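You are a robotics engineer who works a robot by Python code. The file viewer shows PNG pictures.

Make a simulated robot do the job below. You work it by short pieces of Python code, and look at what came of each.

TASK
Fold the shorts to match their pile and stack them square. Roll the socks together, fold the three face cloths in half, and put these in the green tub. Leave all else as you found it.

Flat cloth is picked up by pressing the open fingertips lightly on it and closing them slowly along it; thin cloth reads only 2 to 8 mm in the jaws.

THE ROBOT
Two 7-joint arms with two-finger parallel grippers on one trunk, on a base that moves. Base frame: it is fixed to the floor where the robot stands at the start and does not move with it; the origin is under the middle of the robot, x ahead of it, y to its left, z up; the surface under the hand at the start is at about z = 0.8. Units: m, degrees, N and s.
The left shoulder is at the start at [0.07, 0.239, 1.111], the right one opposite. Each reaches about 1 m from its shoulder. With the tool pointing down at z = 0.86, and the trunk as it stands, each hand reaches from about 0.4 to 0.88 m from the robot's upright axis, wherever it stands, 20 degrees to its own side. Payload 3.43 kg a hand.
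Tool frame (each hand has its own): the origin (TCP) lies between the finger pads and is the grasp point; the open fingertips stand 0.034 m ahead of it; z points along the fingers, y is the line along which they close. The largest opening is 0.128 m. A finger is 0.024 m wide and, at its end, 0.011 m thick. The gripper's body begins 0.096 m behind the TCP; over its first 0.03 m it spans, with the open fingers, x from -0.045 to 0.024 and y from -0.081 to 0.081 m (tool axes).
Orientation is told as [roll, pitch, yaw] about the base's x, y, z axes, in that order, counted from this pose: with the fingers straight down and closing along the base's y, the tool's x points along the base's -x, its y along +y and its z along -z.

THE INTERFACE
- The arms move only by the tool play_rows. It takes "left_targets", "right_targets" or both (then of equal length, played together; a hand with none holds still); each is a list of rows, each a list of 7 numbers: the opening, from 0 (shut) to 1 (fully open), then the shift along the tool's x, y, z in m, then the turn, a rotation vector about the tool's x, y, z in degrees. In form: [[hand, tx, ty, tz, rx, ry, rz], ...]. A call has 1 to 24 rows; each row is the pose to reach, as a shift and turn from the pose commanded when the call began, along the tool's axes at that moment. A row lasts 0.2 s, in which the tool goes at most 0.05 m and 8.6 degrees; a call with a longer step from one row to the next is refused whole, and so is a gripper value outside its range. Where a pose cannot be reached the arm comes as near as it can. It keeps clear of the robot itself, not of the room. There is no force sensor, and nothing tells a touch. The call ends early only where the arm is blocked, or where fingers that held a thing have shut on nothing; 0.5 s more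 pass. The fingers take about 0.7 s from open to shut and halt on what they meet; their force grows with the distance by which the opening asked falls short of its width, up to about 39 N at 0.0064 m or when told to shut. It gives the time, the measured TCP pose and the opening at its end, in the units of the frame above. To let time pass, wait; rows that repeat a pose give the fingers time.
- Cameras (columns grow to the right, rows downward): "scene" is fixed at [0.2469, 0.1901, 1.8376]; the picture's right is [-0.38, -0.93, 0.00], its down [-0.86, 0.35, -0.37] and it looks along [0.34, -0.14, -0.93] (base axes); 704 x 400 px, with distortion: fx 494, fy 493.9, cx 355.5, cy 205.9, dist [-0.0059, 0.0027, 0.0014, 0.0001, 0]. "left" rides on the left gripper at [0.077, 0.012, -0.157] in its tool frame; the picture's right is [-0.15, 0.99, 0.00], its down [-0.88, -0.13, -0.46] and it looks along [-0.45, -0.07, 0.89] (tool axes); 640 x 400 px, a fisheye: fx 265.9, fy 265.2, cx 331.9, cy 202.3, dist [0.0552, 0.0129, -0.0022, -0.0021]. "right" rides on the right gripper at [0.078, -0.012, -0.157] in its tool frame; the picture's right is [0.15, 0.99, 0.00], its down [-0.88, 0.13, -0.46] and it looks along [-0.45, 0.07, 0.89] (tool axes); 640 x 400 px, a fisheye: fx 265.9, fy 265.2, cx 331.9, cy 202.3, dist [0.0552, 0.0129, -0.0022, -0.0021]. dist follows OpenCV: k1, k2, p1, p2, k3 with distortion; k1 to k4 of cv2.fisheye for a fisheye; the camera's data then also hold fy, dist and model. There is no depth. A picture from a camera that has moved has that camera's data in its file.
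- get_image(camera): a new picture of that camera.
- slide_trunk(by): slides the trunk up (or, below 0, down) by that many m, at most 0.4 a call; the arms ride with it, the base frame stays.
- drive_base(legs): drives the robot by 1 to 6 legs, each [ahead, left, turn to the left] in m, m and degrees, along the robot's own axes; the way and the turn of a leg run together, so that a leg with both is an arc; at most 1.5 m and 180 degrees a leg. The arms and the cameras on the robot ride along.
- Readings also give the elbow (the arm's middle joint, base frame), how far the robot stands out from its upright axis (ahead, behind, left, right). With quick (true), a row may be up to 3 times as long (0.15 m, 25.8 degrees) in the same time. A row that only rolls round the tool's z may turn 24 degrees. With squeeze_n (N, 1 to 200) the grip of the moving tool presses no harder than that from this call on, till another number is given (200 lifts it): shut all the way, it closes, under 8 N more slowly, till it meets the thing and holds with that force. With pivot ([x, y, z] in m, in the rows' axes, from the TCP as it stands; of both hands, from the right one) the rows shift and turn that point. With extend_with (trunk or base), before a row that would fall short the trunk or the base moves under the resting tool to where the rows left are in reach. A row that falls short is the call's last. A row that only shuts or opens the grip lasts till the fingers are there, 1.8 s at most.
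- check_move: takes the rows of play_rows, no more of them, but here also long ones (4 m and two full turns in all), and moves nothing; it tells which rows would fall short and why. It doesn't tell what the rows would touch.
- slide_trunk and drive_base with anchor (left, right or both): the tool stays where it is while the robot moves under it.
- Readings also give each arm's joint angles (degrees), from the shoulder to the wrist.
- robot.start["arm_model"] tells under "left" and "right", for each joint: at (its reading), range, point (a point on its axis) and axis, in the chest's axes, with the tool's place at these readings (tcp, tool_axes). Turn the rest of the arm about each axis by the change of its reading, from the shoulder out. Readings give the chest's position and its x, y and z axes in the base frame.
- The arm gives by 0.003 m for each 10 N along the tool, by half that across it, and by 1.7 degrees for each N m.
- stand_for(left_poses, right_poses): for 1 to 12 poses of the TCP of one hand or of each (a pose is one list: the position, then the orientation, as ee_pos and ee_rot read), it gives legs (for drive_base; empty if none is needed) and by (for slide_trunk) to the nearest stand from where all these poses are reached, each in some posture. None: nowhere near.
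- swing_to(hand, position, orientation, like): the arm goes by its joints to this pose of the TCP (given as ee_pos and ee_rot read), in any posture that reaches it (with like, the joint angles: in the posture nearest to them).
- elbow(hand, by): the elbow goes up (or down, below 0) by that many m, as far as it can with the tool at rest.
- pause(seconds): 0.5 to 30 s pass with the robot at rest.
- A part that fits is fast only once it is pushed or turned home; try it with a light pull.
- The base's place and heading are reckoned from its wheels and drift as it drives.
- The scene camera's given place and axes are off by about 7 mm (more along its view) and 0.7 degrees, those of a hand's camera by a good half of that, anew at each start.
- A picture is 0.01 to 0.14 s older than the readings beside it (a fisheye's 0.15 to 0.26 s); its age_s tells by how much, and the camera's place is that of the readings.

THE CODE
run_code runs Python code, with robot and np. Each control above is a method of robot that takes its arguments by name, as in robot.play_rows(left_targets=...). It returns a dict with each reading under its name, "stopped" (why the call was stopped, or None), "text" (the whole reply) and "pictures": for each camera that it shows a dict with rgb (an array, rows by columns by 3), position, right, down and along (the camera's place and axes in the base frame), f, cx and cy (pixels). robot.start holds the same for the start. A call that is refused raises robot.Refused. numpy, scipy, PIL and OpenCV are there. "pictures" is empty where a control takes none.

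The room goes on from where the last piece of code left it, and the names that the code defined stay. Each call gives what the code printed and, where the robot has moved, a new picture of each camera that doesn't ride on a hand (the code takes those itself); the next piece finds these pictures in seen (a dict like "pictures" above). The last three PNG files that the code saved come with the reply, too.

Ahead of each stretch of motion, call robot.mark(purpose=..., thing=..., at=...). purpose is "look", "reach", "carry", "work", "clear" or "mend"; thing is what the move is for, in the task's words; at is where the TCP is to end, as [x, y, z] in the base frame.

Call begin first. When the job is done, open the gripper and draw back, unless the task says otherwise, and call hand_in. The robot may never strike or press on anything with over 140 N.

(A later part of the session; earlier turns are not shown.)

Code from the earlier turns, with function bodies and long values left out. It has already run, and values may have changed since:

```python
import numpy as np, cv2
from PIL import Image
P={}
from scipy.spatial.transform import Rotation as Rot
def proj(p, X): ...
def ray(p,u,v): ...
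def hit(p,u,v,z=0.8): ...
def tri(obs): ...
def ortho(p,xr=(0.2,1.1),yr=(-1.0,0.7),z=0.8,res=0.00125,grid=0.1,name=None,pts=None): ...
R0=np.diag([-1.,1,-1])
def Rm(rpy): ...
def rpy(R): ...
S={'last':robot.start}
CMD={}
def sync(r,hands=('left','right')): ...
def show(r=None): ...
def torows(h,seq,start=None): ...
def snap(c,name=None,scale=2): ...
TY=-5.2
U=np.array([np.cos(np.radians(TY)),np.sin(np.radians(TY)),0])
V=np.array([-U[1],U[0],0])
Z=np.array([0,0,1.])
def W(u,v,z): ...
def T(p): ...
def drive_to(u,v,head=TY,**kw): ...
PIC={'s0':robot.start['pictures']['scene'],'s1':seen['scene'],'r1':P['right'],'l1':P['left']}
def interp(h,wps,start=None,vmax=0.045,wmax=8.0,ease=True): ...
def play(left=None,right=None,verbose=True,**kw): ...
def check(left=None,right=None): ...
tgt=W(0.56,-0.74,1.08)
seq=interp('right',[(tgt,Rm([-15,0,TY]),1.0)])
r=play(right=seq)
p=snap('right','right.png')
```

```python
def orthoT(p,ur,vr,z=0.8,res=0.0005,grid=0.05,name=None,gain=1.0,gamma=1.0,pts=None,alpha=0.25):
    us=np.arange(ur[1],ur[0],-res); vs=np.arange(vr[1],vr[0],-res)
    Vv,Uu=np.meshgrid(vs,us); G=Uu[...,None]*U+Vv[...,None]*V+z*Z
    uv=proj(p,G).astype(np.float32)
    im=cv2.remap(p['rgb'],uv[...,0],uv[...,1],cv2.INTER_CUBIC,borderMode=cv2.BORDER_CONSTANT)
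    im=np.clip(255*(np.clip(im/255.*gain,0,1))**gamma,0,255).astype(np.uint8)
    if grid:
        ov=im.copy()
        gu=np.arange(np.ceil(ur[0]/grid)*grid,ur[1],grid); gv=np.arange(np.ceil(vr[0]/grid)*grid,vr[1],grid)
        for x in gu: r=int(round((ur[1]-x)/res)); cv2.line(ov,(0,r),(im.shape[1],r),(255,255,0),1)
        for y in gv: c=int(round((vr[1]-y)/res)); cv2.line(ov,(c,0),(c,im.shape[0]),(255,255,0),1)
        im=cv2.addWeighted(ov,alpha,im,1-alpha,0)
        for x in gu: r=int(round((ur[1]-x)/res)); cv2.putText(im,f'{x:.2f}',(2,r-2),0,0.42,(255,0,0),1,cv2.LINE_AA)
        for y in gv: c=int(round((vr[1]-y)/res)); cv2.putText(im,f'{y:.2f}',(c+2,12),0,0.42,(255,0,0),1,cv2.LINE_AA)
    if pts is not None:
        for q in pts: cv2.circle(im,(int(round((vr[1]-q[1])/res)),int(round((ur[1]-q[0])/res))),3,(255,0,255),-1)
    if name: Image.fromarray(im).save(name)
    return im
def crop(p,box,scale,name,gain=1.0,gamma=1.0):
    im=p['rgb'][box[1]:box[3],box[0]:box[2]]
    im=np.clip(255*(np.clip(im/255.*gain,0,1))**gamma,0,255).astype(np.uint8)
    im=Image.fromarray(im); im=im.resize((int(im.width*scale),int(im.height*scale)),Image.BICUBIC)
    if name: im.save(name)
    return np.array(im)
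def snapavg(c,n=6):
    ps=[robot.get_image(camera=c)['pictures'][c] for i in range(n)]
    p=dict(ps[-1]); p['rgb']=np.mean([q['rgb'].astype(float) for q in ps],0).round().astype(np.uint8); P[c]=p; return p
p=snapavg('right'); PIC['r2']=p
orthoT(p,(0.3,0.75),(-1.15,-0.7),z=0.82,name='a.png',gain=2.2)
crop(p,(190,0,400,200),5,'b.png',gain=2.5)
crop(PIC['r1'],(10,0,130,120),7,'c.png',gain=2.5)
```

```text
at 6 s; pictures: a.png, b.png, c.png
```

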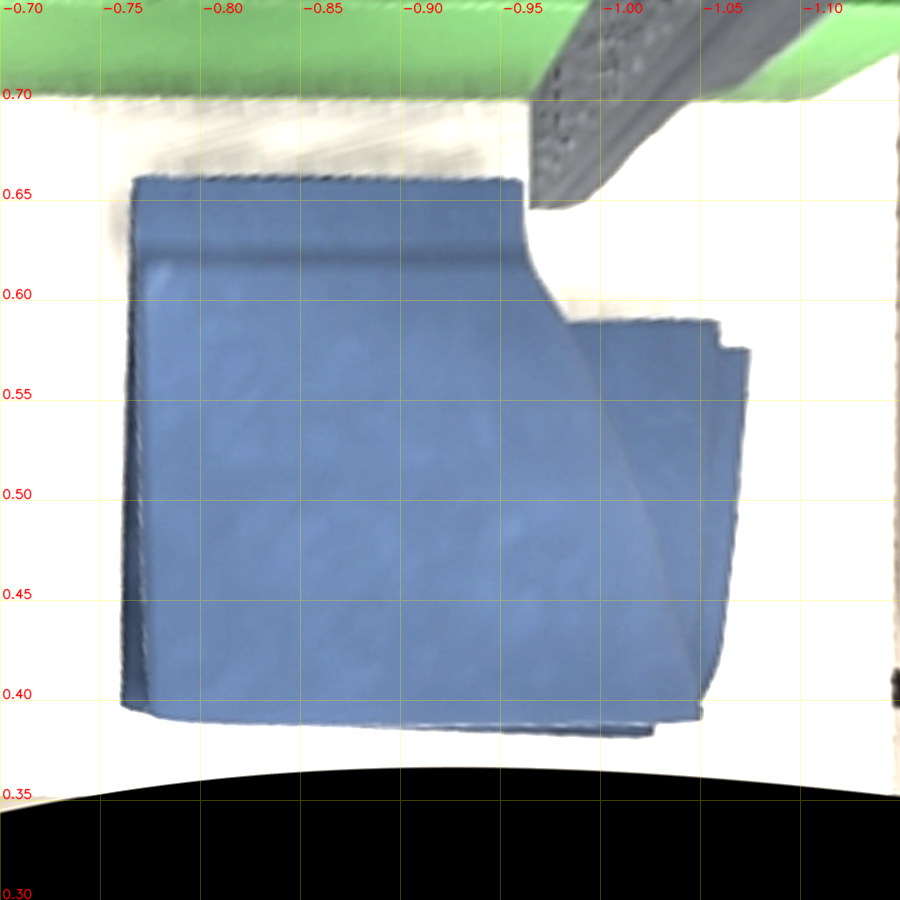

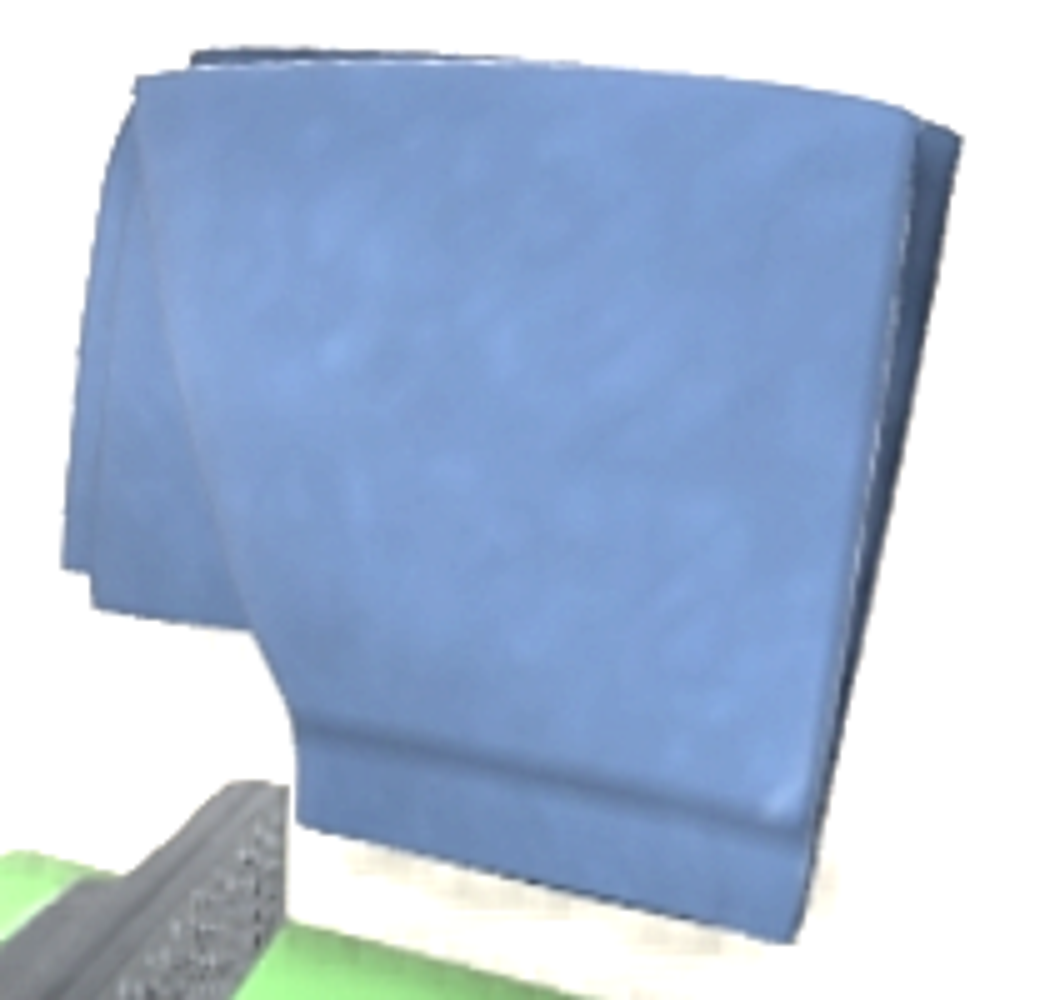

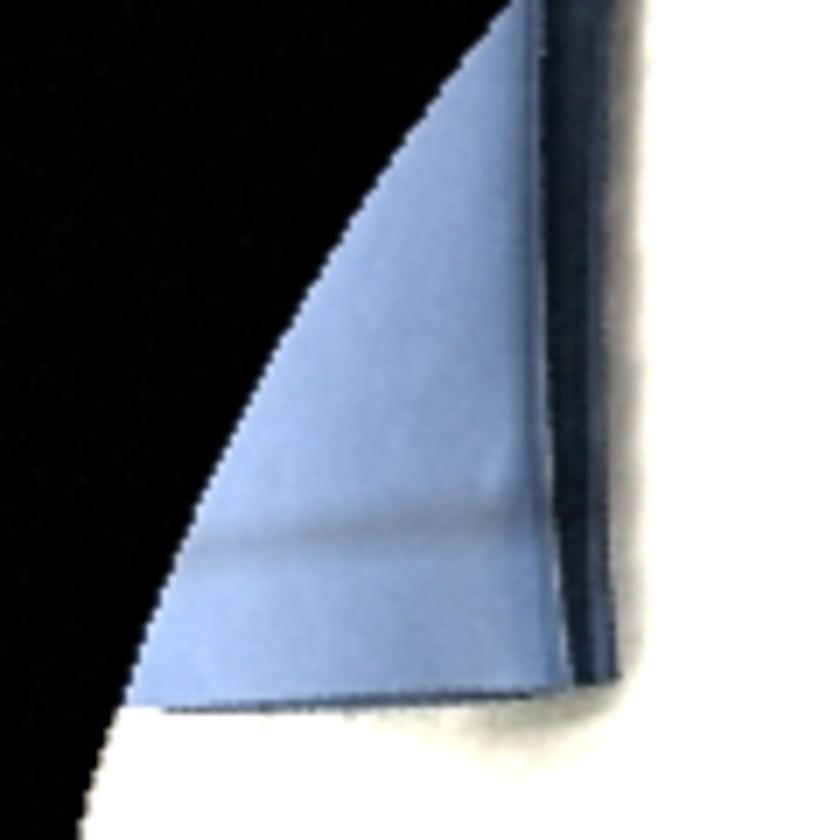

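```python
from scipy.optimize import least_squares
def mk(pos,r,d,a,like):
    q={k:v for k,v in like.items() if k!='rgb'}; q.update(position=np.array(pos),right=np.array(r),down=np.array(d),along=np.array(a)); return q
PIC['l0']=mk([0.3772,0.3693,1.197],[0.145,0.9895,-0.0008],[0.8811,-0.1288,0.455],[0.4502,-0.0667,-0.8904],PIC['l1'])
PIC['r0']=mk([0.4968,-0.0631,1.165],[-0.148,0.989,-0.001],[0.8808,0.1323,0.4546],[0.4497,0.0663,-0.8907],PIC['r1'])
OBS={'s0':dict(A=(796,612),B=(768,646),C=(425,524),D=(885,452),E=(739,433),F=(715,463),G=(390,370),H=(406,428),I=(774,168),J=(1089,9),K=(195,203),L=(1333,435),M=(1213,228),N=(1185,181),O=(1054,242)),
'l0':dict(A=(307,261),B=(336,225),C=(723,450),D=(238,409),Q=(721,371),R=(966,168),E=(365,463),F=(389,438),N=(105,545)),
'r0':dict(A=(861,37),B=(920,24),C=(1102,420),Q=(1141,350),D=(587,173),E=(767,320),F=(825,298),H=(1044,517),M=(98,283),N=(110,348),O=(237,350),J=(162,549)),
'r1':dict(M=(429,228),N=(429,320),O=(687,305),D=(1107,145),E=(1179,271),F=(1211,254)),
'l1':dict(L=(96,230),M=(193,452),N=(223,502),O=(321,467),D=(529,217),E=(730,274),F=(776,235),Q=(1118,154),C=(1112,241),H=(1095,359),G=(1084,425),K=(1130,582)),
'r2':dict(L=(1043,132),M=(932,454),O=(1083,522))}
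names=sorted({k for o in OBS.values() for k in o})
def corr(p,c,base=None):
    q=dict(p); M=np.stack([p['right'],p['down'],p['along']],1)
    u_,_,vt=np.linalg.svd(M); M=u_@vt
    pos=p['position']+M@c[3:6]; M=M@Rot.from_rotvec(c[:3]).as_matrix()
    if base is not None:
        Rz=Rot.from_rotvec([0,0,base[2]]).as_matrix(); o=np.array([0.09,-0.33,0]); pos=o+Rz@(pos-o)+np.array([base[0],base[1],0]); M=Rz@M
    q.update(position=pos,right=M[:,0],down=M[:,1],along=M[:,2]); return q
def unpack(x): return dict(s=x[0:6],l=x[6:12],r=x[12:18]),x[18:21],x[21],x[22:].reshape(-1,2)
def resid(x):
    C,b,zt,pts=unpack(x); res=[]
    for k,o in OBS.items():
        q=corr(PIC[k],C[k[0]],b if k[0]!='s' and k[1]!='0' else None)
        for n,(u,v) in o.items():
            X=np.r_[pts[names.index(n)],zt+(0 if n in'KR' else 0.003)]
            res+=list((proj(q,X)-np.array([u/2-.25,v/2-.25]))/0.6)
    for k,sr,st in(('s',0.7,0.007),('l',0.4,0.004),('r',0.4,0.004)):
        res+=list(C[k][:3]/np.radians(sr))+list(C[k][3:]/st)
    res+=list(b/np.array([0.005,0.005,0.008]))
    return np.array(res)
x0=np.zeros(22+2*len(names)); x0[21]=0.8
for i,n in enumerate(names):
    for k,o in OBS.items():
        if n in o: x0[22+2*i:24+2*i]=hit(PIC[k],o[n][0]/2,o[n][1]/2)[:2]; break
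sol=least_squares(resid,x0,loss='soft_l1'); C,b,zt,pts=unpack(sol.x)
cov=np.linalg.inv(sol.jac.T@sol.jac)
print('rms',np.sqrt(np.mean(sol.fun**2)),'zt',zt,'+-',np.sqrt(cov[21,21]),'base',b)
for k in C: print(k,np.degrees(C[k][:3]).round(2),C[k][3:].round(4))
for n,q in zip(names,pts): print(n,q.round(3),T(np.r_[q,0])[:2].round(3))
```

```text
rms 1.0713607810094137 zt 0.7977892949119569 +- 0.005160357139817698 base [-0.00189878  0.00303061  0.00602847]
s [ 0.47 -0.66  0.31] [-0.0005  0.0059  0.0129]
l [-0.45 -0.69  0.21] [-0.0003  0.0011 -0.0042]
r [ 0.04 -0.08 -0.03] [ 0.0004 -0.0004  0.0034]
A [0.397 0.05 ] [0.391 0.086]
B [0.376 0.089] [0.366 0.123]
C [0.634 0.378] [0.597 0.434]
D [ 0.519 -0.111] [ 0.527 -0.064]
E [0.601 0.026] [0.596 0.08 ]
F [0.578 0.065] [0.57  0.117]
G [0.826 0.366] [0.789 0.439]
H [0.75  0.368] [0.713 0.435]
I [ 0.91 -0.15] [ 0.92  -0.067]
J [ 0.982 -0.641] [ 1.036 -0.55 ]
K [1.142 0.531] [1.089 0.632]
L [ 0.351 -0.575] [ 0.401 -0.541]
M [ 0.63  -0.602] [ 0.682 -0.542]
N [ 0.699 -0.608] [ 0.752 -0.542]
O [ 0.682 -0.417] [ 0.717 -0.353]
Q [0.557 0.385] [0.52  0.434]
R [0.411 0.598] [0.355 0.633]
at 6 s; pictures: none, as the robot has not moved
```

```python
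CAL={'scene':C['s'].copy(),'left':C['l'].copy(),'right':C['r'].copy()}
def cal(p,c): return corr(p,CAL[c])
s=cal(PIC['s1'],'scene')
crop(PIC['s1'],(0,200,140,300),8,'a.png')
for uv in[(1,268),(110,236),(1,257),(108,226)]: print(uv,T(hit(s,*uv,0)).round(3),T(hit(s,*uv,0.08)).round(3))
l0=cal(PIC['l0'],'left')
for uv in[(985/2,431/2),(1205/2,414/2)]: print('l0',T(hit(l0,*uv,0)).round(3))
orthoT(s,(0.3,1.15),(-0.8,0.1),z=0.803,res=0.0009,name='b.png')
AM=robot.start['arm_model']
def fk(h,q,full=False):
    m=AM[h]; R=np.eye(3); t=np.zeros(3); pts=[]; axs=[]
    for i in range(7):
        a=np.array(m['axis'][i]); a=a/np.linalg.norm(a); c=np.array(m['point'][i])
        pts.append(R@c+t); axs.append(R@a)
        Ri=Rot.from_rotvec(a*np.radians(q[i]-m['at'][i])).as_matrix()
        t=R@(c-Ri@c)+t; R=R@Ri
    Q=np.array(m['tool_axes']).T; u_,_,vt=np.linalg.svd(Q); Q=u_@vt
    p=R@np.array(m['tcp'])+t
    return (p,R@Q,np.array(pts),np.array(axs)) if full else (p,R@Q)
def chest(r=None):
    r=r or S['last']; A=np.array(r['chest axes']).T; u_,_,vt=np.linalg.svd(A); return np.array(r['chest position']),u_@vt
def chest_at(u,v,z=1.111,head=TY): return W(u,v,z)+np.array([0.004,0,0]),Rot.from_euler('z',head,degrees=True).as_matrix()
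def ik(h,p,Q,q0,ch=None,margin=3,it=60):
    c,A=ch or chest(); p=A.T@(p-c); Q=A.T@Q; q=np.array(q0,float); lo,hi=np.array(AM[h]['range']).T
    mid=(lo+hi)/2; half=(hi-lo)/2
    for k in range(it):
        pp,QQ,pts,axs=fk(h,q,True)
        e=np.r_[p-pp,0.25*Rot.from_matrix(Q@QQ.T).as_rotvec()]
        J=np.vstack([np.cross(axs,pp-pts).T,0.25*axs.T])
        x=(q-mid)/half; w=1/(1+8*np.abs(x)**8); Wm=np.diag(w)
        Ji=Wm@J.T@np.linalg.inv(J@Wm@J.T+2e-5*np.eye(6))
        dq=Ji@e
        if k<it-12: dq+=(np.eye(7)-Ji@J)@(-0.15*x**7)
        dq=np.degrees(dq); dq*=min(1,12/max(np.abs(dq).max(),1e-9))
        q=np.clip(q+dq,lo+margin,hi-margin)
    pp,QQ=fk(h,q)
    return q,np.linalg.norm(p-pp),np.degrees(Rot.from_matrix(Q@QQ.T).magnitude())
def sim(h,seq,q0=None,ch=None,every=1,pr=True):
    q=np.array(q0 if q0 is not None else S['last'][h+'_joint angles']); c,A=ch or chest(); worst=(0,0)
    for i,(p,Q,o) in enumerate(seq):
        q,e,a=ik(h,p,Q,q,(c,A),it=30); worst=(max(worst[0],e),max(worst[1],a))
        if pr and(i%every==0 or i==len(seq)-1): print(h,i,T(p).round(3),q.round(0),'err',round(e,4),round(a,1),'elb',T(c+A@fk(h,q,True)[2][3]).round(2))
    return q,worst
for h in('left','right'):
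    c,A=chest(); p,Q=fk(h,S['last'][h+'_joint angles']); print(h,(c+A@p).round(4),rpy(A@Q).round(1),S['last'][h+'_ee_pos'])
def RT(yaw=0,pitch=0,roll=0):
    # yaw about z, then lean: pitch>0 fingers point away (+u), roll>0 fingers point left (+v); table axes
    return Rot.from_euler('z',TY,degrees=True).as_matrix()@Rot.from_euler('y',-pitch,degrees=True).as_matrix()@Rot.from_euler('x',roll,degrees=True).as_matrix()@Rot.from_euler('z',yaw,degrees=True).as_matrix()@R0
for u in(0.96,0.98,1.0,1.02):
    print(u,[np.round(ik('right',W(u,-0.52,0.834),RT(-90,pt),S['last']['right_joint angles'])[1],4) for pt in(0,5,10,15)])
print(T(chest()[0]))
```

```text
(1, 268) [ 1.103  1.391 -0.   ] [1.065 1.34  0.08 ]
(110, 236) [1.109 0.974 0.   ] [1.07  0.941 0.08 ]
(1, 257) [1.149 1.39  0.   ] [1.108 1.338 0.08 ]
(108, 226) [1.153 0.977 0.   ] [1.113 0.943 0.08 ]
l0 [1.106 1.274 0.   ]
l0 [1.116 2.279 0.   ]
left [ 0.5751 -0.0225  1.0436] [ 0.1 -0.2 -5.7] [0.5791, -0.0215, 1.0409]
right [ 0.4846 -0.79    1.0818] [-15.   -0.2  -5.3] [0.4891, -0.789, 1.0806]
0.96 [np.float64(0.0077), np.float64(0.0), np.float64(0.0), np.float64(0.0)]
0.98 [np.float64(0.0248), np.float64(0.0074), np.float64(0.0), np.float64(0.0)]
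1.0 [np.float64(0.0419), np.float64(0.0249), np.float64(0.0074), np.float64(0.0)]
1.02 [np.float64(0.0524), np.float64(0.033), np.float64(0.0249), np.float64(0.0079)]
[ 0.12281581 -0.32119078  1.1103    ]
at 6 s; pictures: a.png, b.png
```

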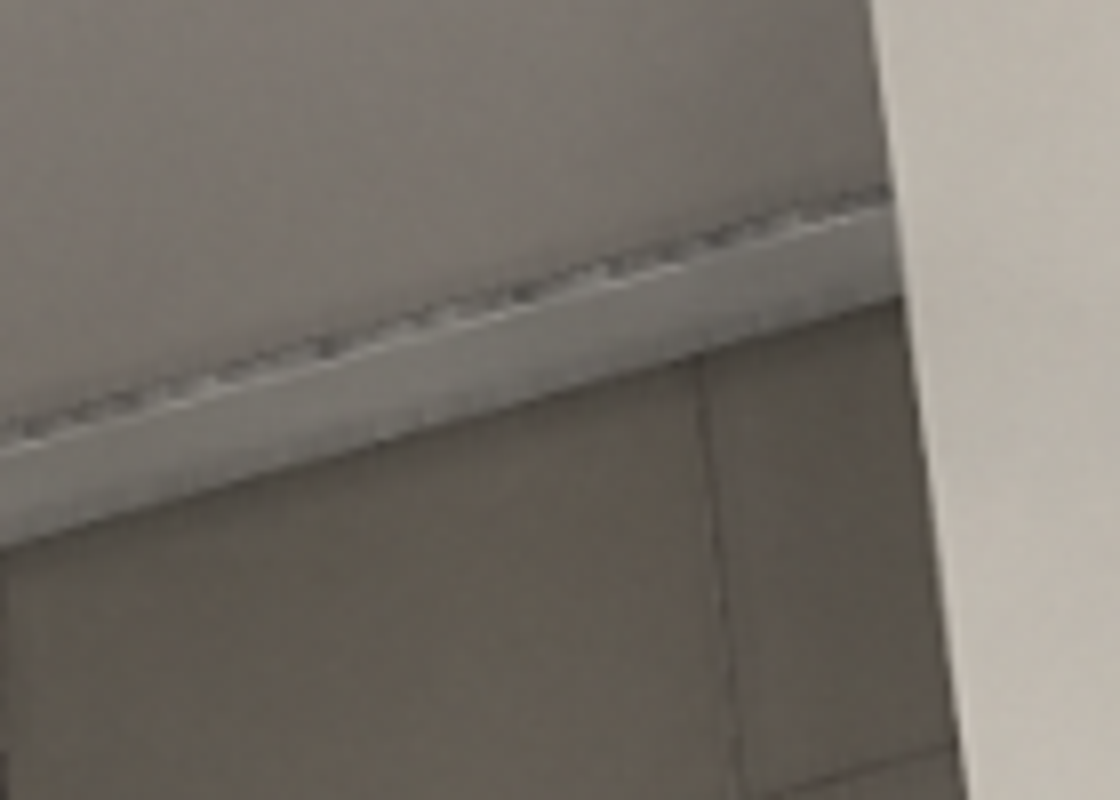

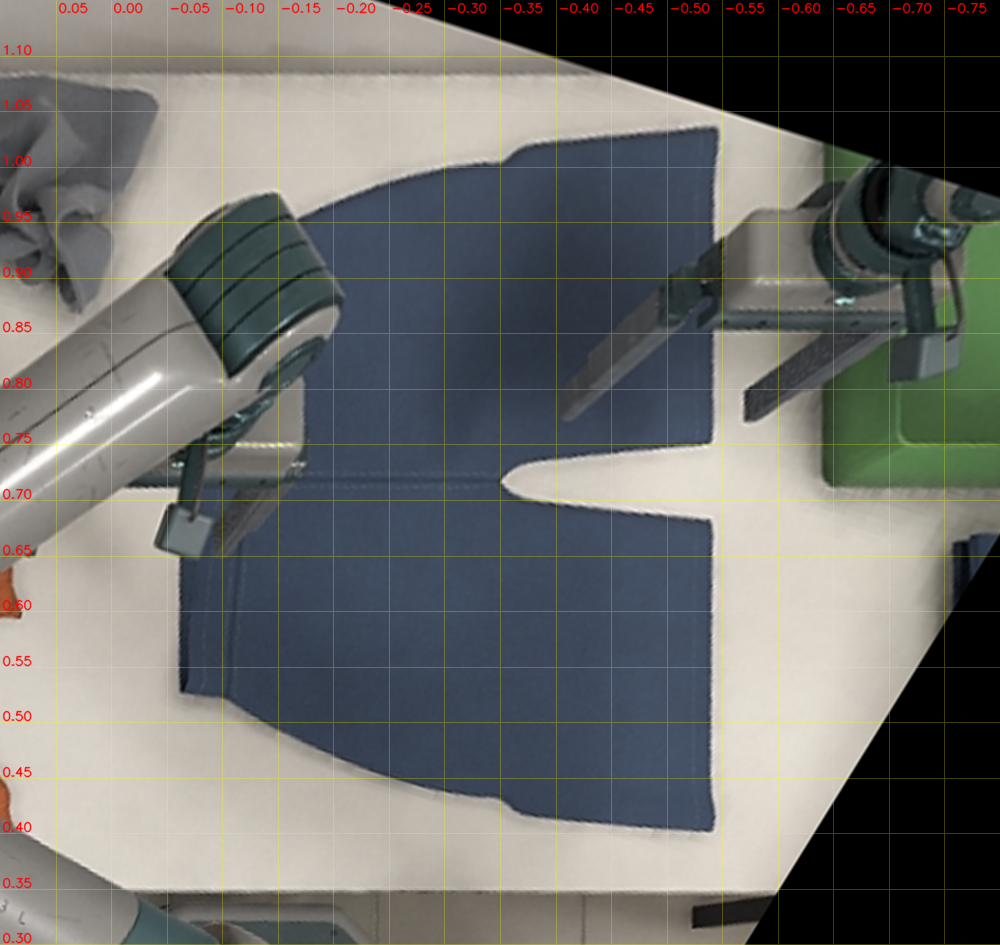

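```python
def PT(h,u,v,z,yaw=0,pitch=0,roll=0,o=None,n=None): return (W(u,v,z),RT(yaw,pitch,roll),o,n)
for yawL in(-90,90):
    sL=interp('left',[PT('left',0.84,-0.09,0.90,yawL,o=0.5)])
    qL,w=sim('left',sL,every=50)
    ch=chest_at(0.185,-0.32)
    st=(W(0.90,-0.09,0.90),RT(yawL),0.5)
    qL,w=sim('left',interp('left',[PT('left',0.90,-0.09,0.834,yawL),PT('left',0.845,-0.09,0.93,yawL,10)],start=st),q0=qL,ch=ch,every=50)
    ch=chest_at(-0.065,-0.32); st=(W(0.595,-0.09,0.93),RT(yawL,10),0)
    qL,w=sim('left',interp('left',[PT('left',0.53,-0.09,0.85,yawL,50)],start=st),q0=qL,ch=ch,every=50); print()
sR=interp('right',[PT('right',0.8,-0.54,1.0,-60,o=0.7),PT('right',0.945,-0.52,0.90,-90,o=0.5)])
qR,w=sim('right',sR,every=5)
ch=chest_at(0.185,-0.32); st=(W(1.01,-0.52,0.90),RT(-90),0.5)
qR,w=sim('right',interp('right',[PT('right',1.01,-0.52,0.834,-90),PT('right',0.845,-0.52,1.03,-90,10)],start=st),q0=qR,ch=ch,every=2)
ch=chest_at(-0.065,-0.32); st=(W(0.595,-0.52,1.03),RT(-90,10),0)
qR,w=sim('right',interp('right',[PT('right',0.41,-0.52,0.85,-90,50)],start=st),q0=qR,ch=ch,every=2)
```

```text
left 0 [0.601 0.021 1.029] [ 124.   62. -108.  119.  110.  -94.   47.] err 0.0 0.0 elb [0.39 0.28 1.23]
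left 11 [ 0.84 -0.09  0.9 ] [  98.   32. -101.   75.   99.  -85.  -48.] err 0.0 0.0 elb [0.57 0.11 1.16]
left 0 [ 0.9   -0.09   0.867] [  95.   32. -100.   76.   96.  -83.  -46.] err 0.0 0.0 elb [0.63 0.12 1.14]
left 4 [ 0.845 -0.09   0.93 ] [101.  41. -98.  99.  89. -82. -32.] err 0.0 0.0 elb [0.59 0.17 1.17]
left 0 [ 0.582 -0.09   0.914] [ 98.  45. -98. 109.  79. -79. -24.] err 0.0 0.0 elb [0.33 0.2  1.16]
left 4 [ 0.53 -0.09  0.85] [ 77.  53. -96. 135.  23. -82.   0.] err 0.0 0.0 elb [0.28 0.24 1.04]

left 0 [0.601 0.021 1.029] [ 125.   62. -108.  119.  110.  -94.   62.] err 0.0 0.0 elb [0.39 0.28 1.23]
left 11 [ 0.84 -0.09  0.9 ] [  99.   32. -103.   75.  100.  -84.  132.] err 0.0 0.0 elb [0.57 0.11 1.16]
left 0 [ 0.9   -0.09   0.867] [  95.   32. -102.   76.   97.  -82.  133.] err 0.0 0.0 elb [0.63 0.12 1.14]
left 4 [ 0.845 -0.09   0.93 ] [101.  41. -98.  99.  90. -82. 148.] err 0.0 0.0 elb [0.59 0.17 1.17]
left 0 [ 0.582 -0.09   0.914] [ 89.  45. -84. 109.  75. -87. 154.] err 0.0 0.0 elb [0.33 0.2  1.11]
left 4 [ 0.53 -0.09  0.85] [ 28.  34. -31. 135.  15. -98. 135.] err 0.0 0.0 elb [0.2  0.14 0.8 ]

right 0 [ 0.59  -0.715  1.07 ] [ 138.   58. -120.  117.  -71.  101. -120.] err 0.0 0.0 elb [ 0.37 -0.91  1.29]
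right 5 [ 0.74 -0.59  1.02] [ 117.   39. -110.   93.  -70.   91.  -86.] err 0.0 0.0 elb [ 0.5  -0.81  1.26]
right 10 [ 0.909 -0.525  0.925] [  99.   17. -104.   49.  -76.   87.  -68.] err 0.0 0.0 elb [ 0.6  -0.66  1.17]
right 11 [ 0.945 -0.52   0.9  ] [  94.    7. -102.   26.  -78.   89.  -73.] err 0.0 0.0 elb [ 0.61 -0.59  1.14]
right 0 [ 1.01  -0.52   0.867] [  91.   10. -100.   30.  -81.   87.  -70.] err 0.0 0.0 elb [ 0.68 -0.6   1.12]
right 2 [ 0.982 -0.52   0.867] [ 92.  18. -99.  50. -84.  84. -59.] err 0.0 0.0 elb [ 0.67 -0.67  1.13]
right 4 [ 0.928 -0.52   0.932] [ 100.   28. -101.   73.  -83.   84.  -46.] err 0.0 0.0 elb [ 0.64 -0.73  1.18]
right 6 [ 0.872 -0.52   0.997] [ 109.   34. -102.   88.  -81.   84.  -36.] err 0.0 0.0 elb [ 0.61 -0.77  1.23]
right 7 [ 0.845 -0.52   1.03 ] [ 113.   36. -102.   95.  -79.   85.  -33.] err 0.0 0.0 elb [ 0.59 -0.78  1.25]
right 0 [ 0.564 -0.52   1.   ] [ 111.   40. -102.  108.  -89.   81.  -23.] err 0.0 0.0 elb [ 0.33 -0.81  1.23]
right 2 [ 0.502 -0.52   0.94 ] [ 104.   46. -102.  131. -114.   81.   -2.] err 0.0 0.0 elb [ 0.32 -0.85  1.18]
right 4 [ 0.441 -0.52   0.88 ] [  95.   47. -111.  141. -145.   91.   17.] err 0.0568 8.1 elb [ 0.32 -0.85  1.13]
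right 5 [ 0.41 -0.52  0.85] [ 101.   37. -135.  141. -161.   96.   38.] err 0.0978 14.3 elb [ 0.36 -0.8   1.16]
at 6 s; pictures: none, as the robot has not moved
```

```python
def sameN(h,wps,n,start=None):
    """polyline through wps, resampled to n rows evenly by effort"""
    fine=[start or CMD[h]]+interp(h,wps,start=start,vmax=0.002,wmax=0.35)
    c=[0]
    for a,b in zip(fine[:-1],fine[1:]):
        c.append(c[-1]+max(np.linalg.norm(b[0]-a[0])/0.045,np.degrees(Rot.from_matrix(a[1].T@b[1]).magnitude())/8,abs(b[2]-a[2])/0.4,1e-6))
    c=np.array(c); n=max(n,int(np.ceil(c[-1]/0.98)))
    return [fine[int(np.argmin(np.abs(c-c[-1]*i/n)))] if i<n else fine[-1] for i in range(1,n+1)]
def both(L,R,n=1):
    n=max(len(sameN('left',L,n)),len(sameN('right',R,n)))
    return dict(left=sameN('left',L,n),right=sameN('right',R,n))
mv=both([PT('left',0.68,-0.03,1.02,-70,o=0.7)],[PT('right',0.80,-0.54,1.0,-70,o=0.7)])
check(**mv)
robot.mark(purpose='reach',thing='shorts',at=list(W(1.01,-0.52,0.834)))
r=play(**mv)
PIC['l3']=snap('left','left.png'); PIC['r3']=snap('right','right.png')
```

```text
every row is in reach
t 8.8 stopped: None base [0.0915, -0.3268, -5.7] chest z 1.1116
  left [0.6741, -0.0917, 1.0208] [0.0, 0.3, -75.1] open 0.09 q [111.9, 51.7, -96.8, 108.1, 105.8, -95.9, -13.0] elb [0.485, 0.188, 1.217]
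  right [0.7464, -0.6108, 1.001] [-0.1, 0.1, -75.1] open 0.09 q [115.6, 31.0, -113.8, 82.7, -67.0, 83.4, -64.8] elb [0.465, -0.805, 1.265]
at 9 s; pictures: scene, left.png, right.png
```

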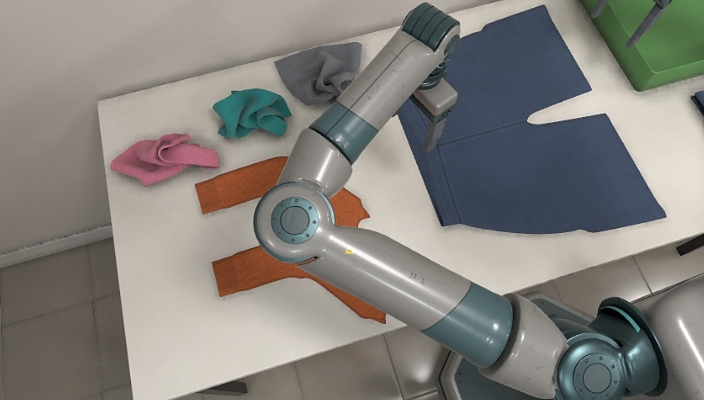

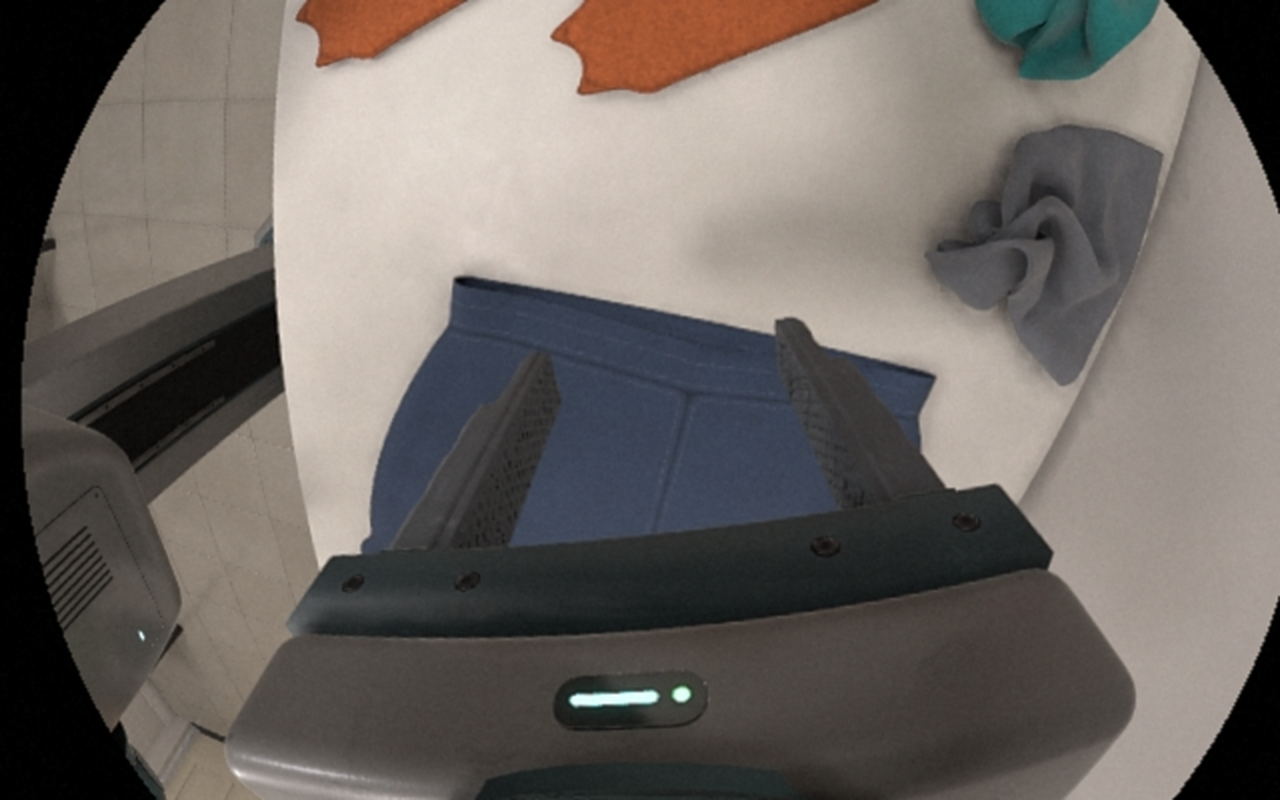

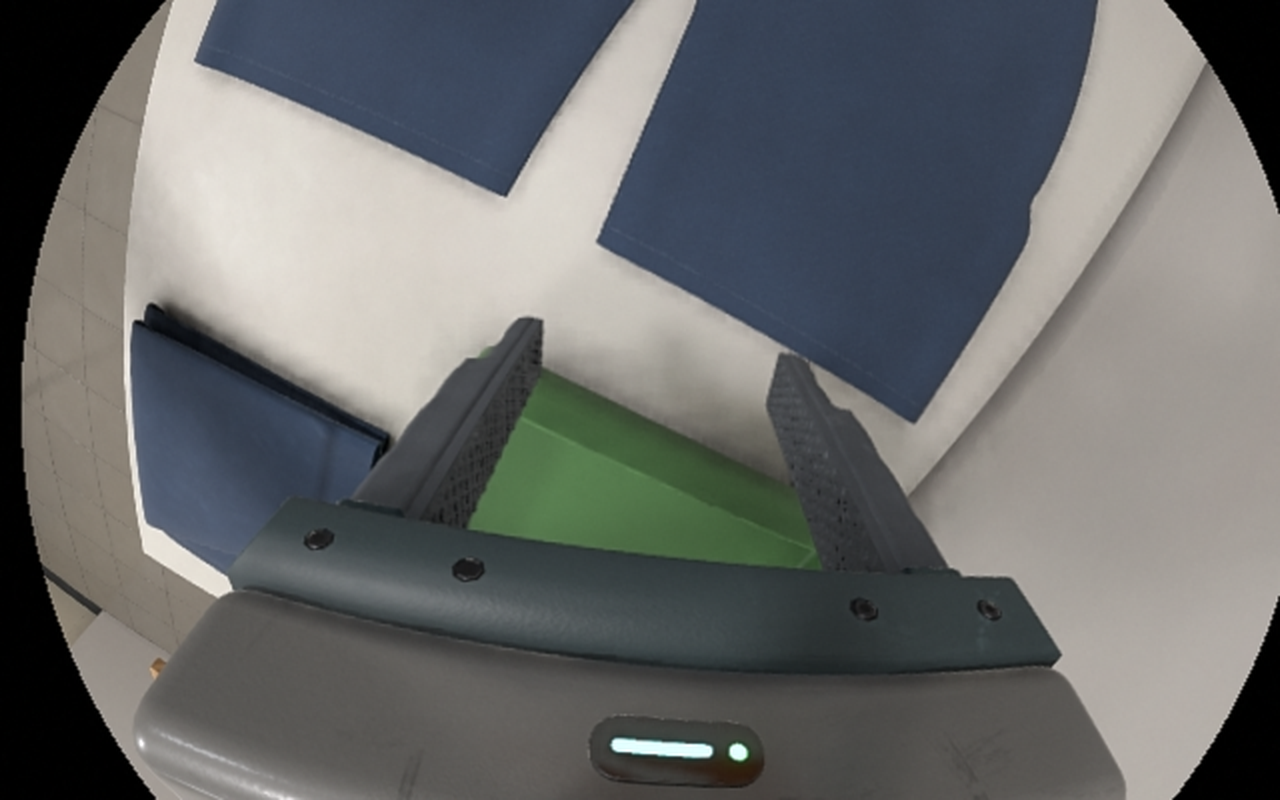

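```python
l=cal(PIC['l3'],'left')
def hitv(p,u,v,vv):
    w=ray(p,u,v); t=(vv-p['position']@V)/(w@V); return T(p['position']+t*w)
for n,uv in dict(vent=(75,580),ventlow=(105,560),chestbot=(135,465),panelbot=(125,545),rail=(275,318),rail2=(150,410)).items(): print(n,hitv(l,uv[0]/2,uv[1]/2,-0.32).round(3))
p=snapavg('left'); PIC['l3']=p
crop(p,(210,125,480,230),5,'a.png',gain=2.0)
orthoT(cal(p,'left'),(0.45,1.1),(-0.25,0.2),z=0.803,res=0.0007,name='b.png')
orthoT(cal(PIC['r3'],'right'),(0.35,1.15),(-0.8,-0.3),z=0.803,res=0.0008,name='c.png')
```

```text
vent [ 0.207 -0.32   0.999]
ventlow [ 0.217 -0.32   0.966]
chestbot [ 0.131 -0.32   0.839]
panelbot [ 0.222 -0.32   0.942]
rail [ 0.012 -0.32   0.398]
rail2 [ 0.052 -0.32   0.739]
at 9 s; pictures: a.png, b.png, c.png
```

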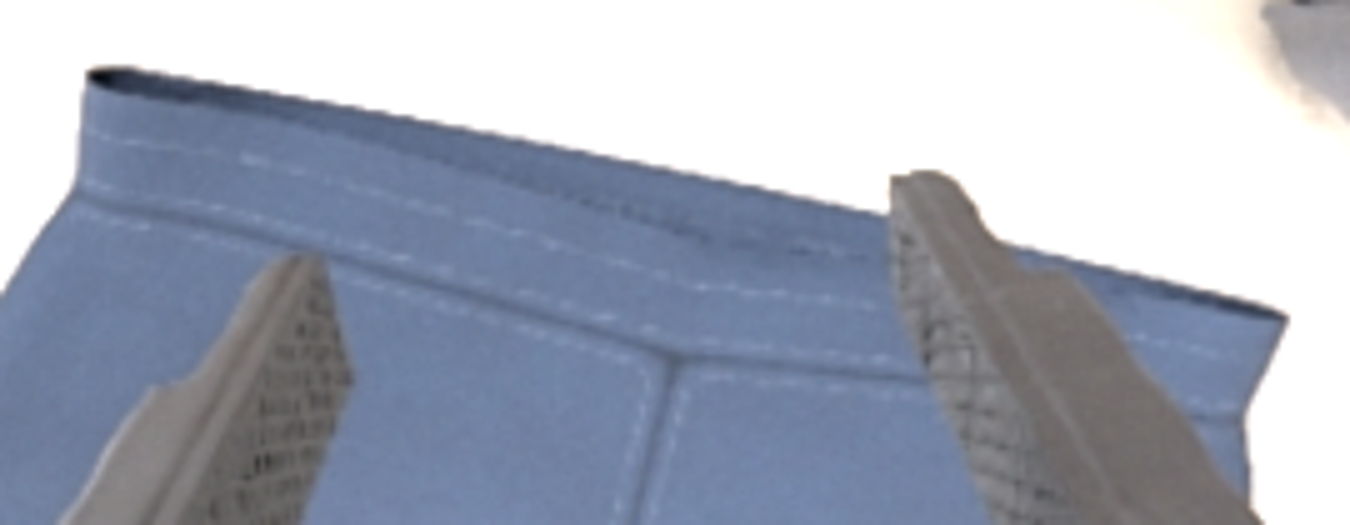

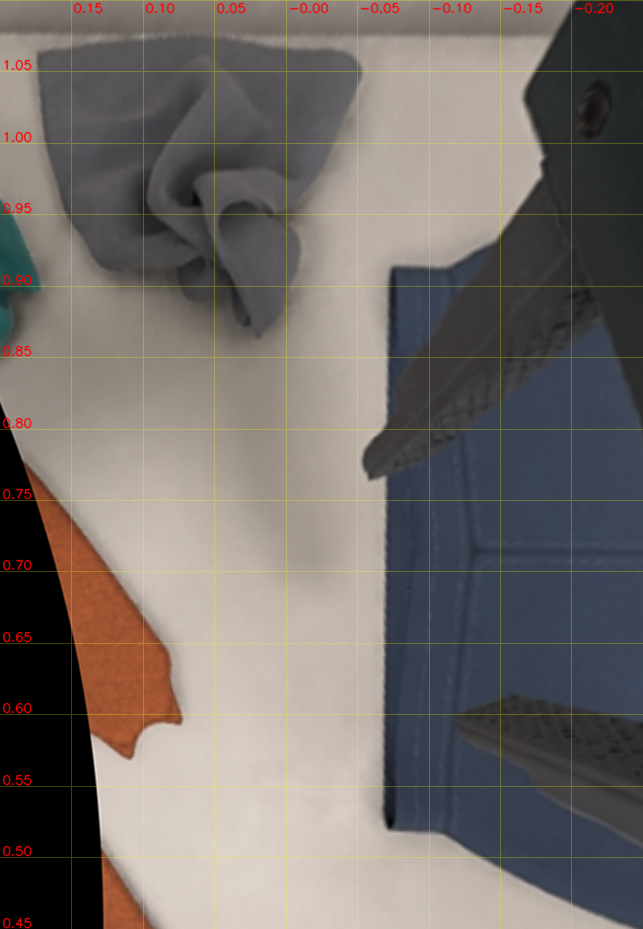

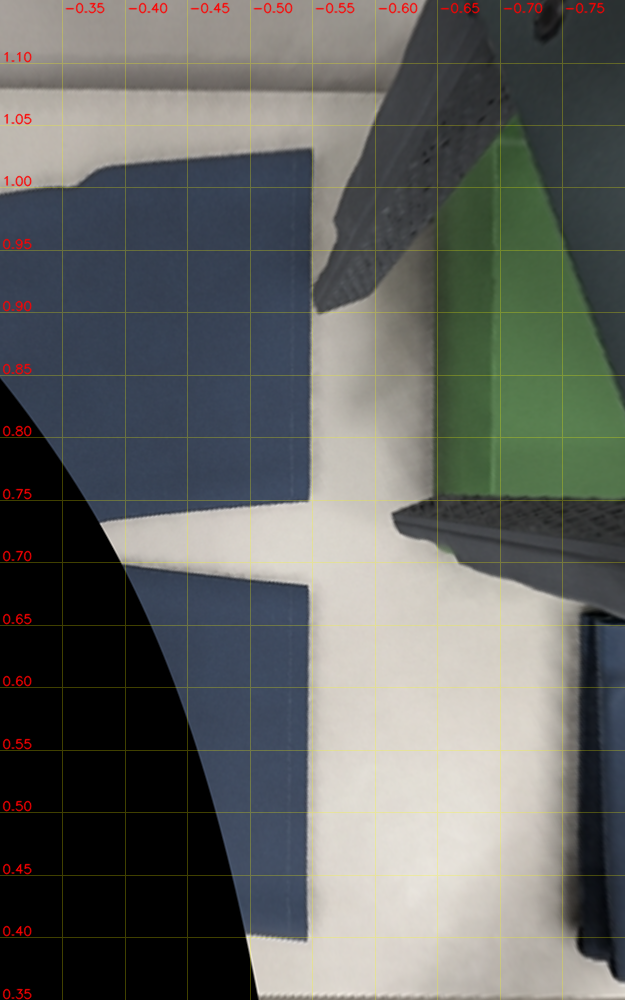

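```python
def G(m): return m/0.128
robot.mark(purpose='reach',thing='shorts',at=list(W(1.008,-0.52,0.875)))
r=drive_to(0.187,-0.32); print(T(np.r_[r['robot x, y, heading'][:2],0]),r['robot x, y, heading'],r['stopped'])
mv=both([PT('left',0.893,-0.092,0.875,-90,o=G(0.05))],[PT('right',1.008,-0.522,0.875,-90,o=G(0.05))])
check(**mv)
r=play(**mv)
pl=snap('left','left.png'); pr=snap('right','right.png')
def tips(h,r=None):
    r=r or S['last']; p=np.array(r[h+'_ee_pos']); Q=Rm(r[h+'_ee_rot']); o=r[h+'_opening']/2
    return [p+Q@np.array([x,s*o,0.034]) for s in(-1,1) for x in(-0.008,0.008)]
a=orthoT(cal(pl,'left'),(0.8,1.0),(-0.2,0.0),z=0.802,res=0.0004,grid=0.02,pts=[T(t) for t in tips('left')],gain=1.3)
b=orthoT(cal(pr,'right'),(0.91,1.11),(-0.62,-0.42),z=0.802,res=0.0004,grid=0.02,pts=[T(t) for t in tips('right')],gain=1.3)
def hcat(ims,name):
    H=max(i.shape[0] for i in ims); Image.fromarray(np.hstack([np.pad(i,((0,H-i.shape[0]),(0,6),(0,0))) for i in ims])).save(name)
hcat([a,b],'a.png')
```

```text
[ 0.18598304 -0.32568426  0.        ] [0.1557, -0.3412, -5.3] None
every row is in reach
t 12.2 stopped: None base [0.1556, -0.3412, -5.3] chest z 1.1107
  left [0.8807, -0.1725, 0.8747] [0.0, -0.1, -95.1] open 0.05 q [96.0, 33.5, -100.0, 79.9, 95.9, -84.0, -44.2] elb [0.638, 0.068, 1.145]
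  right [0.958, -0.6113, 0.8748] [-0.1, -0.2, -95.0] open 0.05 q [96.7, 10.8, -114.9, 35.0, -66.9, 82.1, -69.1] elb [0.622, -0.674, 1.147]
at 12 s; pictures: scene, left.png, right.png, a.png
```

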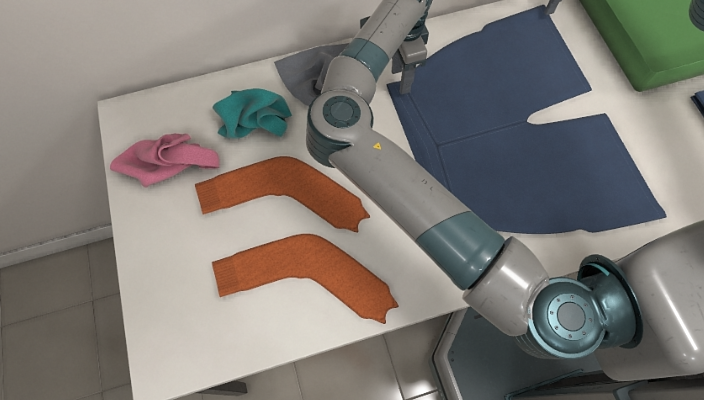

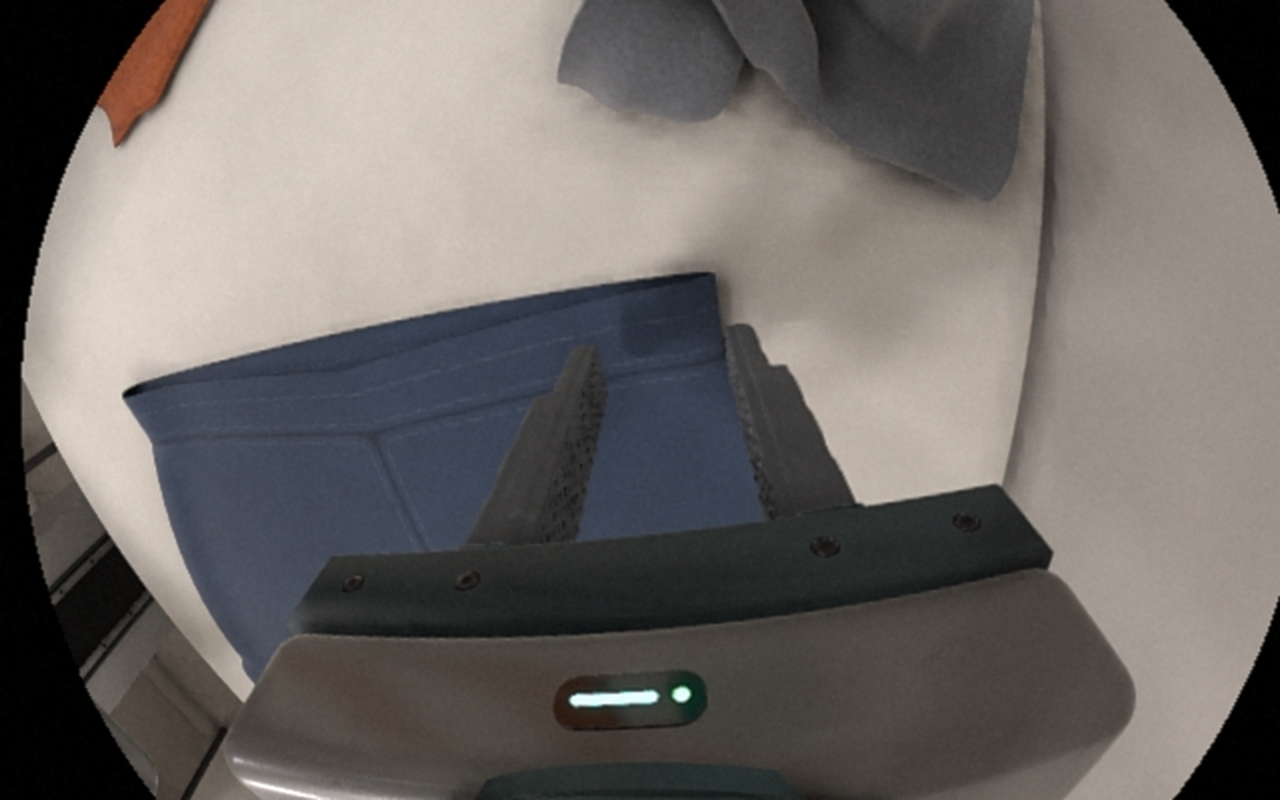

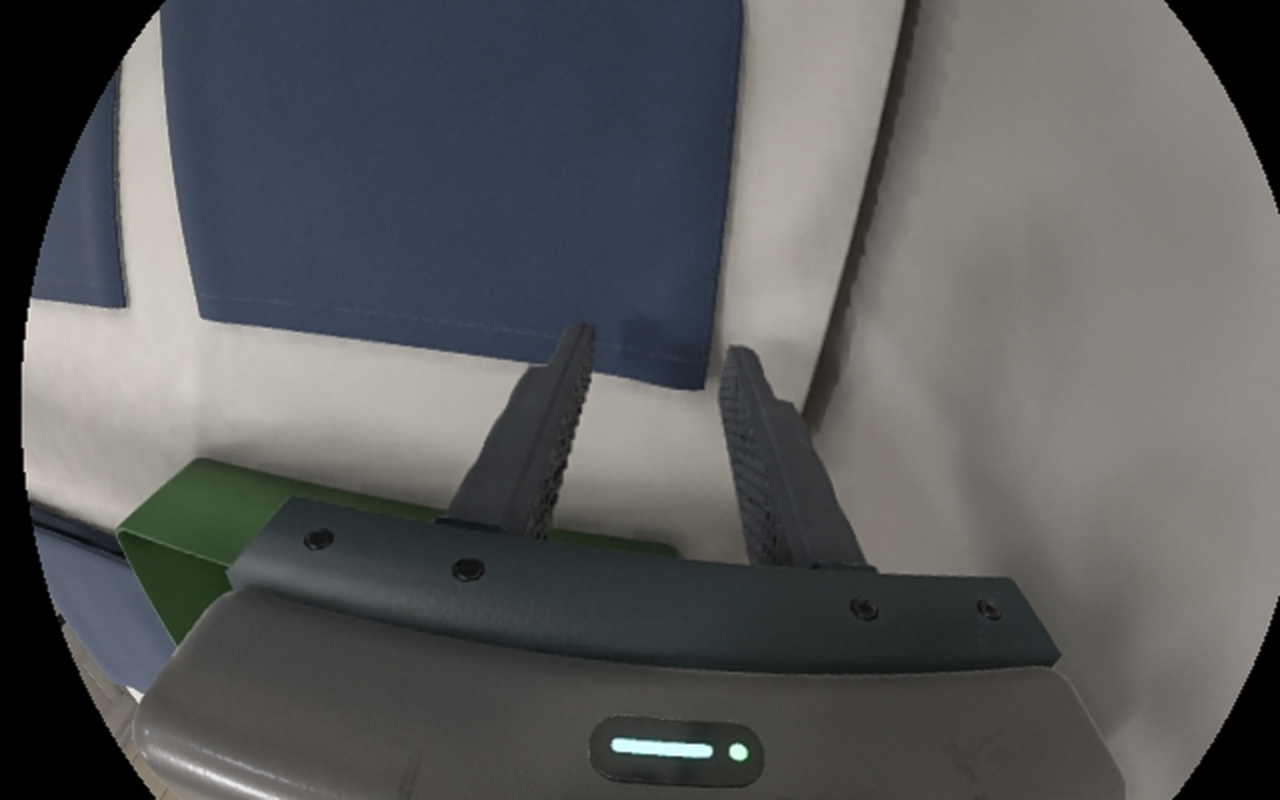

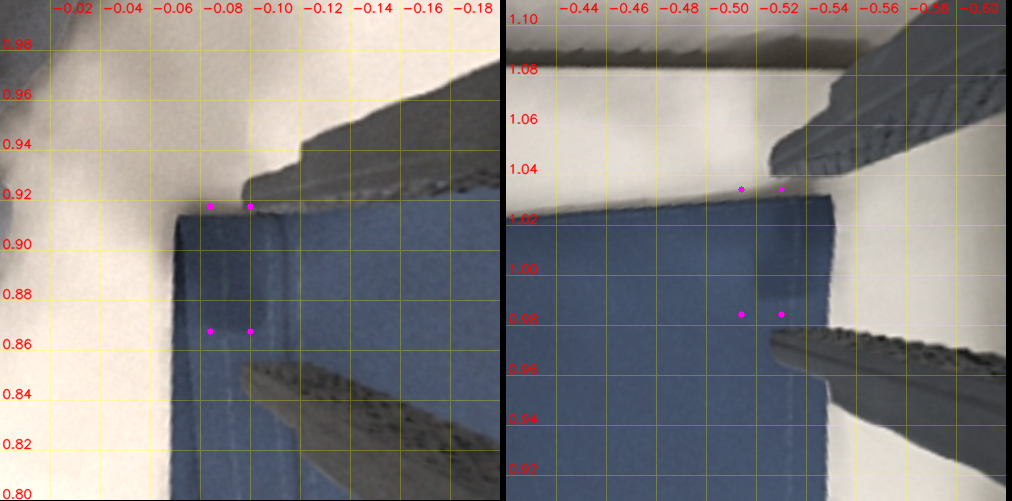

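```python
robot.mark(purpose='reach',thing='shorts',at=list(W(1.008,-0.524,0.832)))
L=interp('left',[PT('left',0.892,-0.092,0.842,-90),PT('left',0.892,-0.092,0.8315,-90,n=2)])
R=interp('right',[PT('right',1.007,-0.524,0.842,-90),PT('right',1.007,-0.524,0.8315,-90,n=2)])
r=play(left=L,right=R)
pl=snap('left'); pr=snap('right')
hcat([crop(pl,(230,100,430,260),3.4,None,gain=1.5),crop(pr,(230,100,430,260),3.4,None,gain=1.5)],'a.png')
```

```text
t 13.2 stopped: None base [0.1557, -0.3412, -5.3] chest z 1.1112
  left [0.8804, -0.1728, 0.8367] [0.1, -0.2, -95.0] open 0.05 q [92.5, 33.2, -100.2, 79.3, 93.6, -81.4, -44.2] elb [0.641, 0.066, 1.122]
  right [0.9567, -0.613, 0.8366] [0.0, -0.1, -95.0] open 0.0497 q [93.6, 10.8, -114.9, 34.5, -67.9, 79.3, -69.3] elb [0.624, -0.674, 1.125]
at 13 s; pictures: scene, a.png
```

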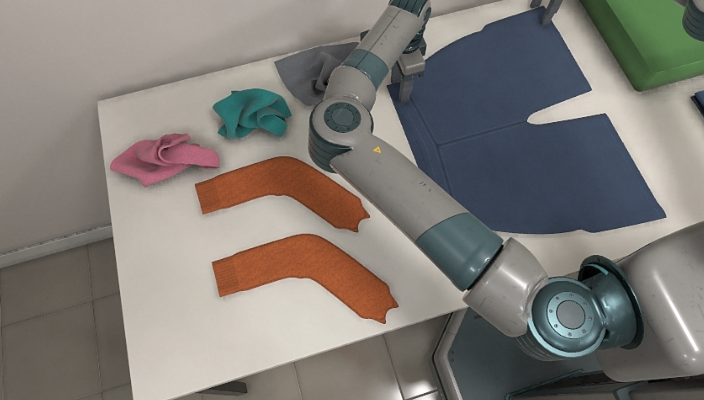

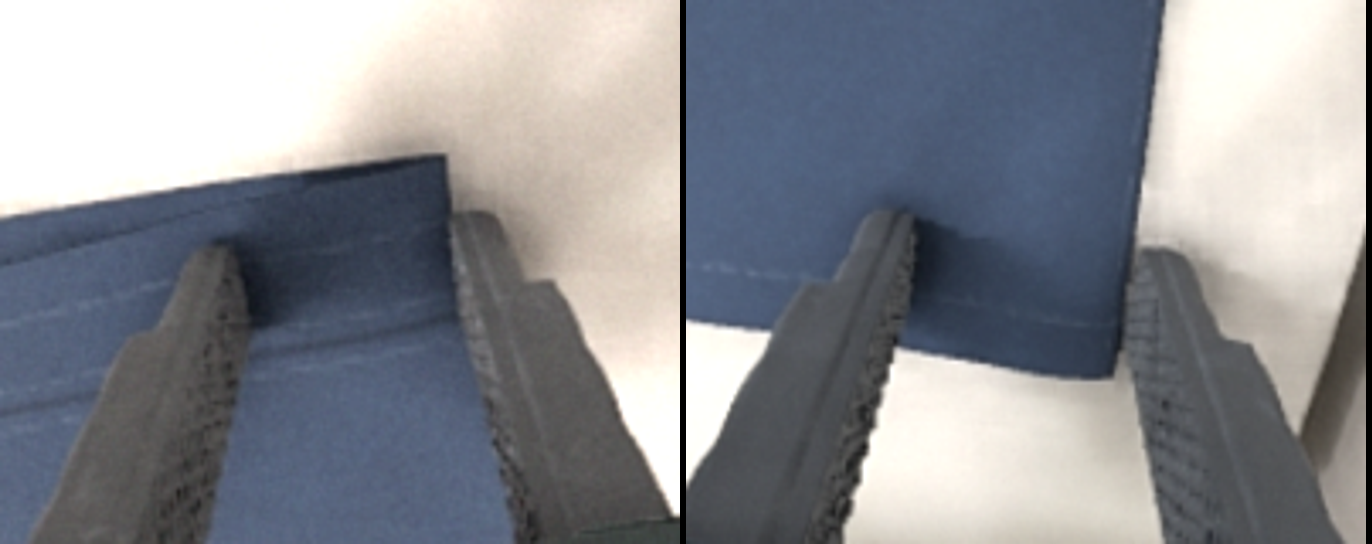

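```python
robot.mark(purpose='reach',thing='shorts',at=list(W(0.99,-0.524,0.834)))
L=interp('left',[PT('left',0.890,-0.092,0.834,-90,o=G(0.044)),PT('left',0.875,-0.092,0.834,-90,o=0,n=6)]); L+=[L[-1]]
R=interp('right',[PT('right',1.005,-0.524,0.834,-90,o=G(0.044)),PT('right',0.990,-0.524,0.834,-90,o=0,n=6)]); R+=[R[-1]]
r=play(left=L,right=R)
pl=snap('left'); pr=snap('right')
hcat([crop(pl,(230,100,430,260),3.4,None,gain=1.5),crop(pr,(230,100,430,260),3.4,None,gain=1.5)],'a.png')
```

```text
t 15.5 stopped: None base [0.1557, -0.3412, -5.3] chest z 1.1108
  left [0.8641, -0.1722, 0.8375] [0.2, -0.4, -95.2] open 0.0079 q [92.7, 35.1, -100.0, 83.9, 93.0, -81.3, -41.6] elb [0.635, 0.079, 1.123]
  right [0.9399, -0.6113, 0.8371] [0.0, 0.1, -95.3] open 0.004 q [95.6, 14.8, -115.4, 44.9, -68.8, 77.1, -63.5] elb [0.6161, -0.703, 1.139]
at 16 s; pictures: scene, a.png
```

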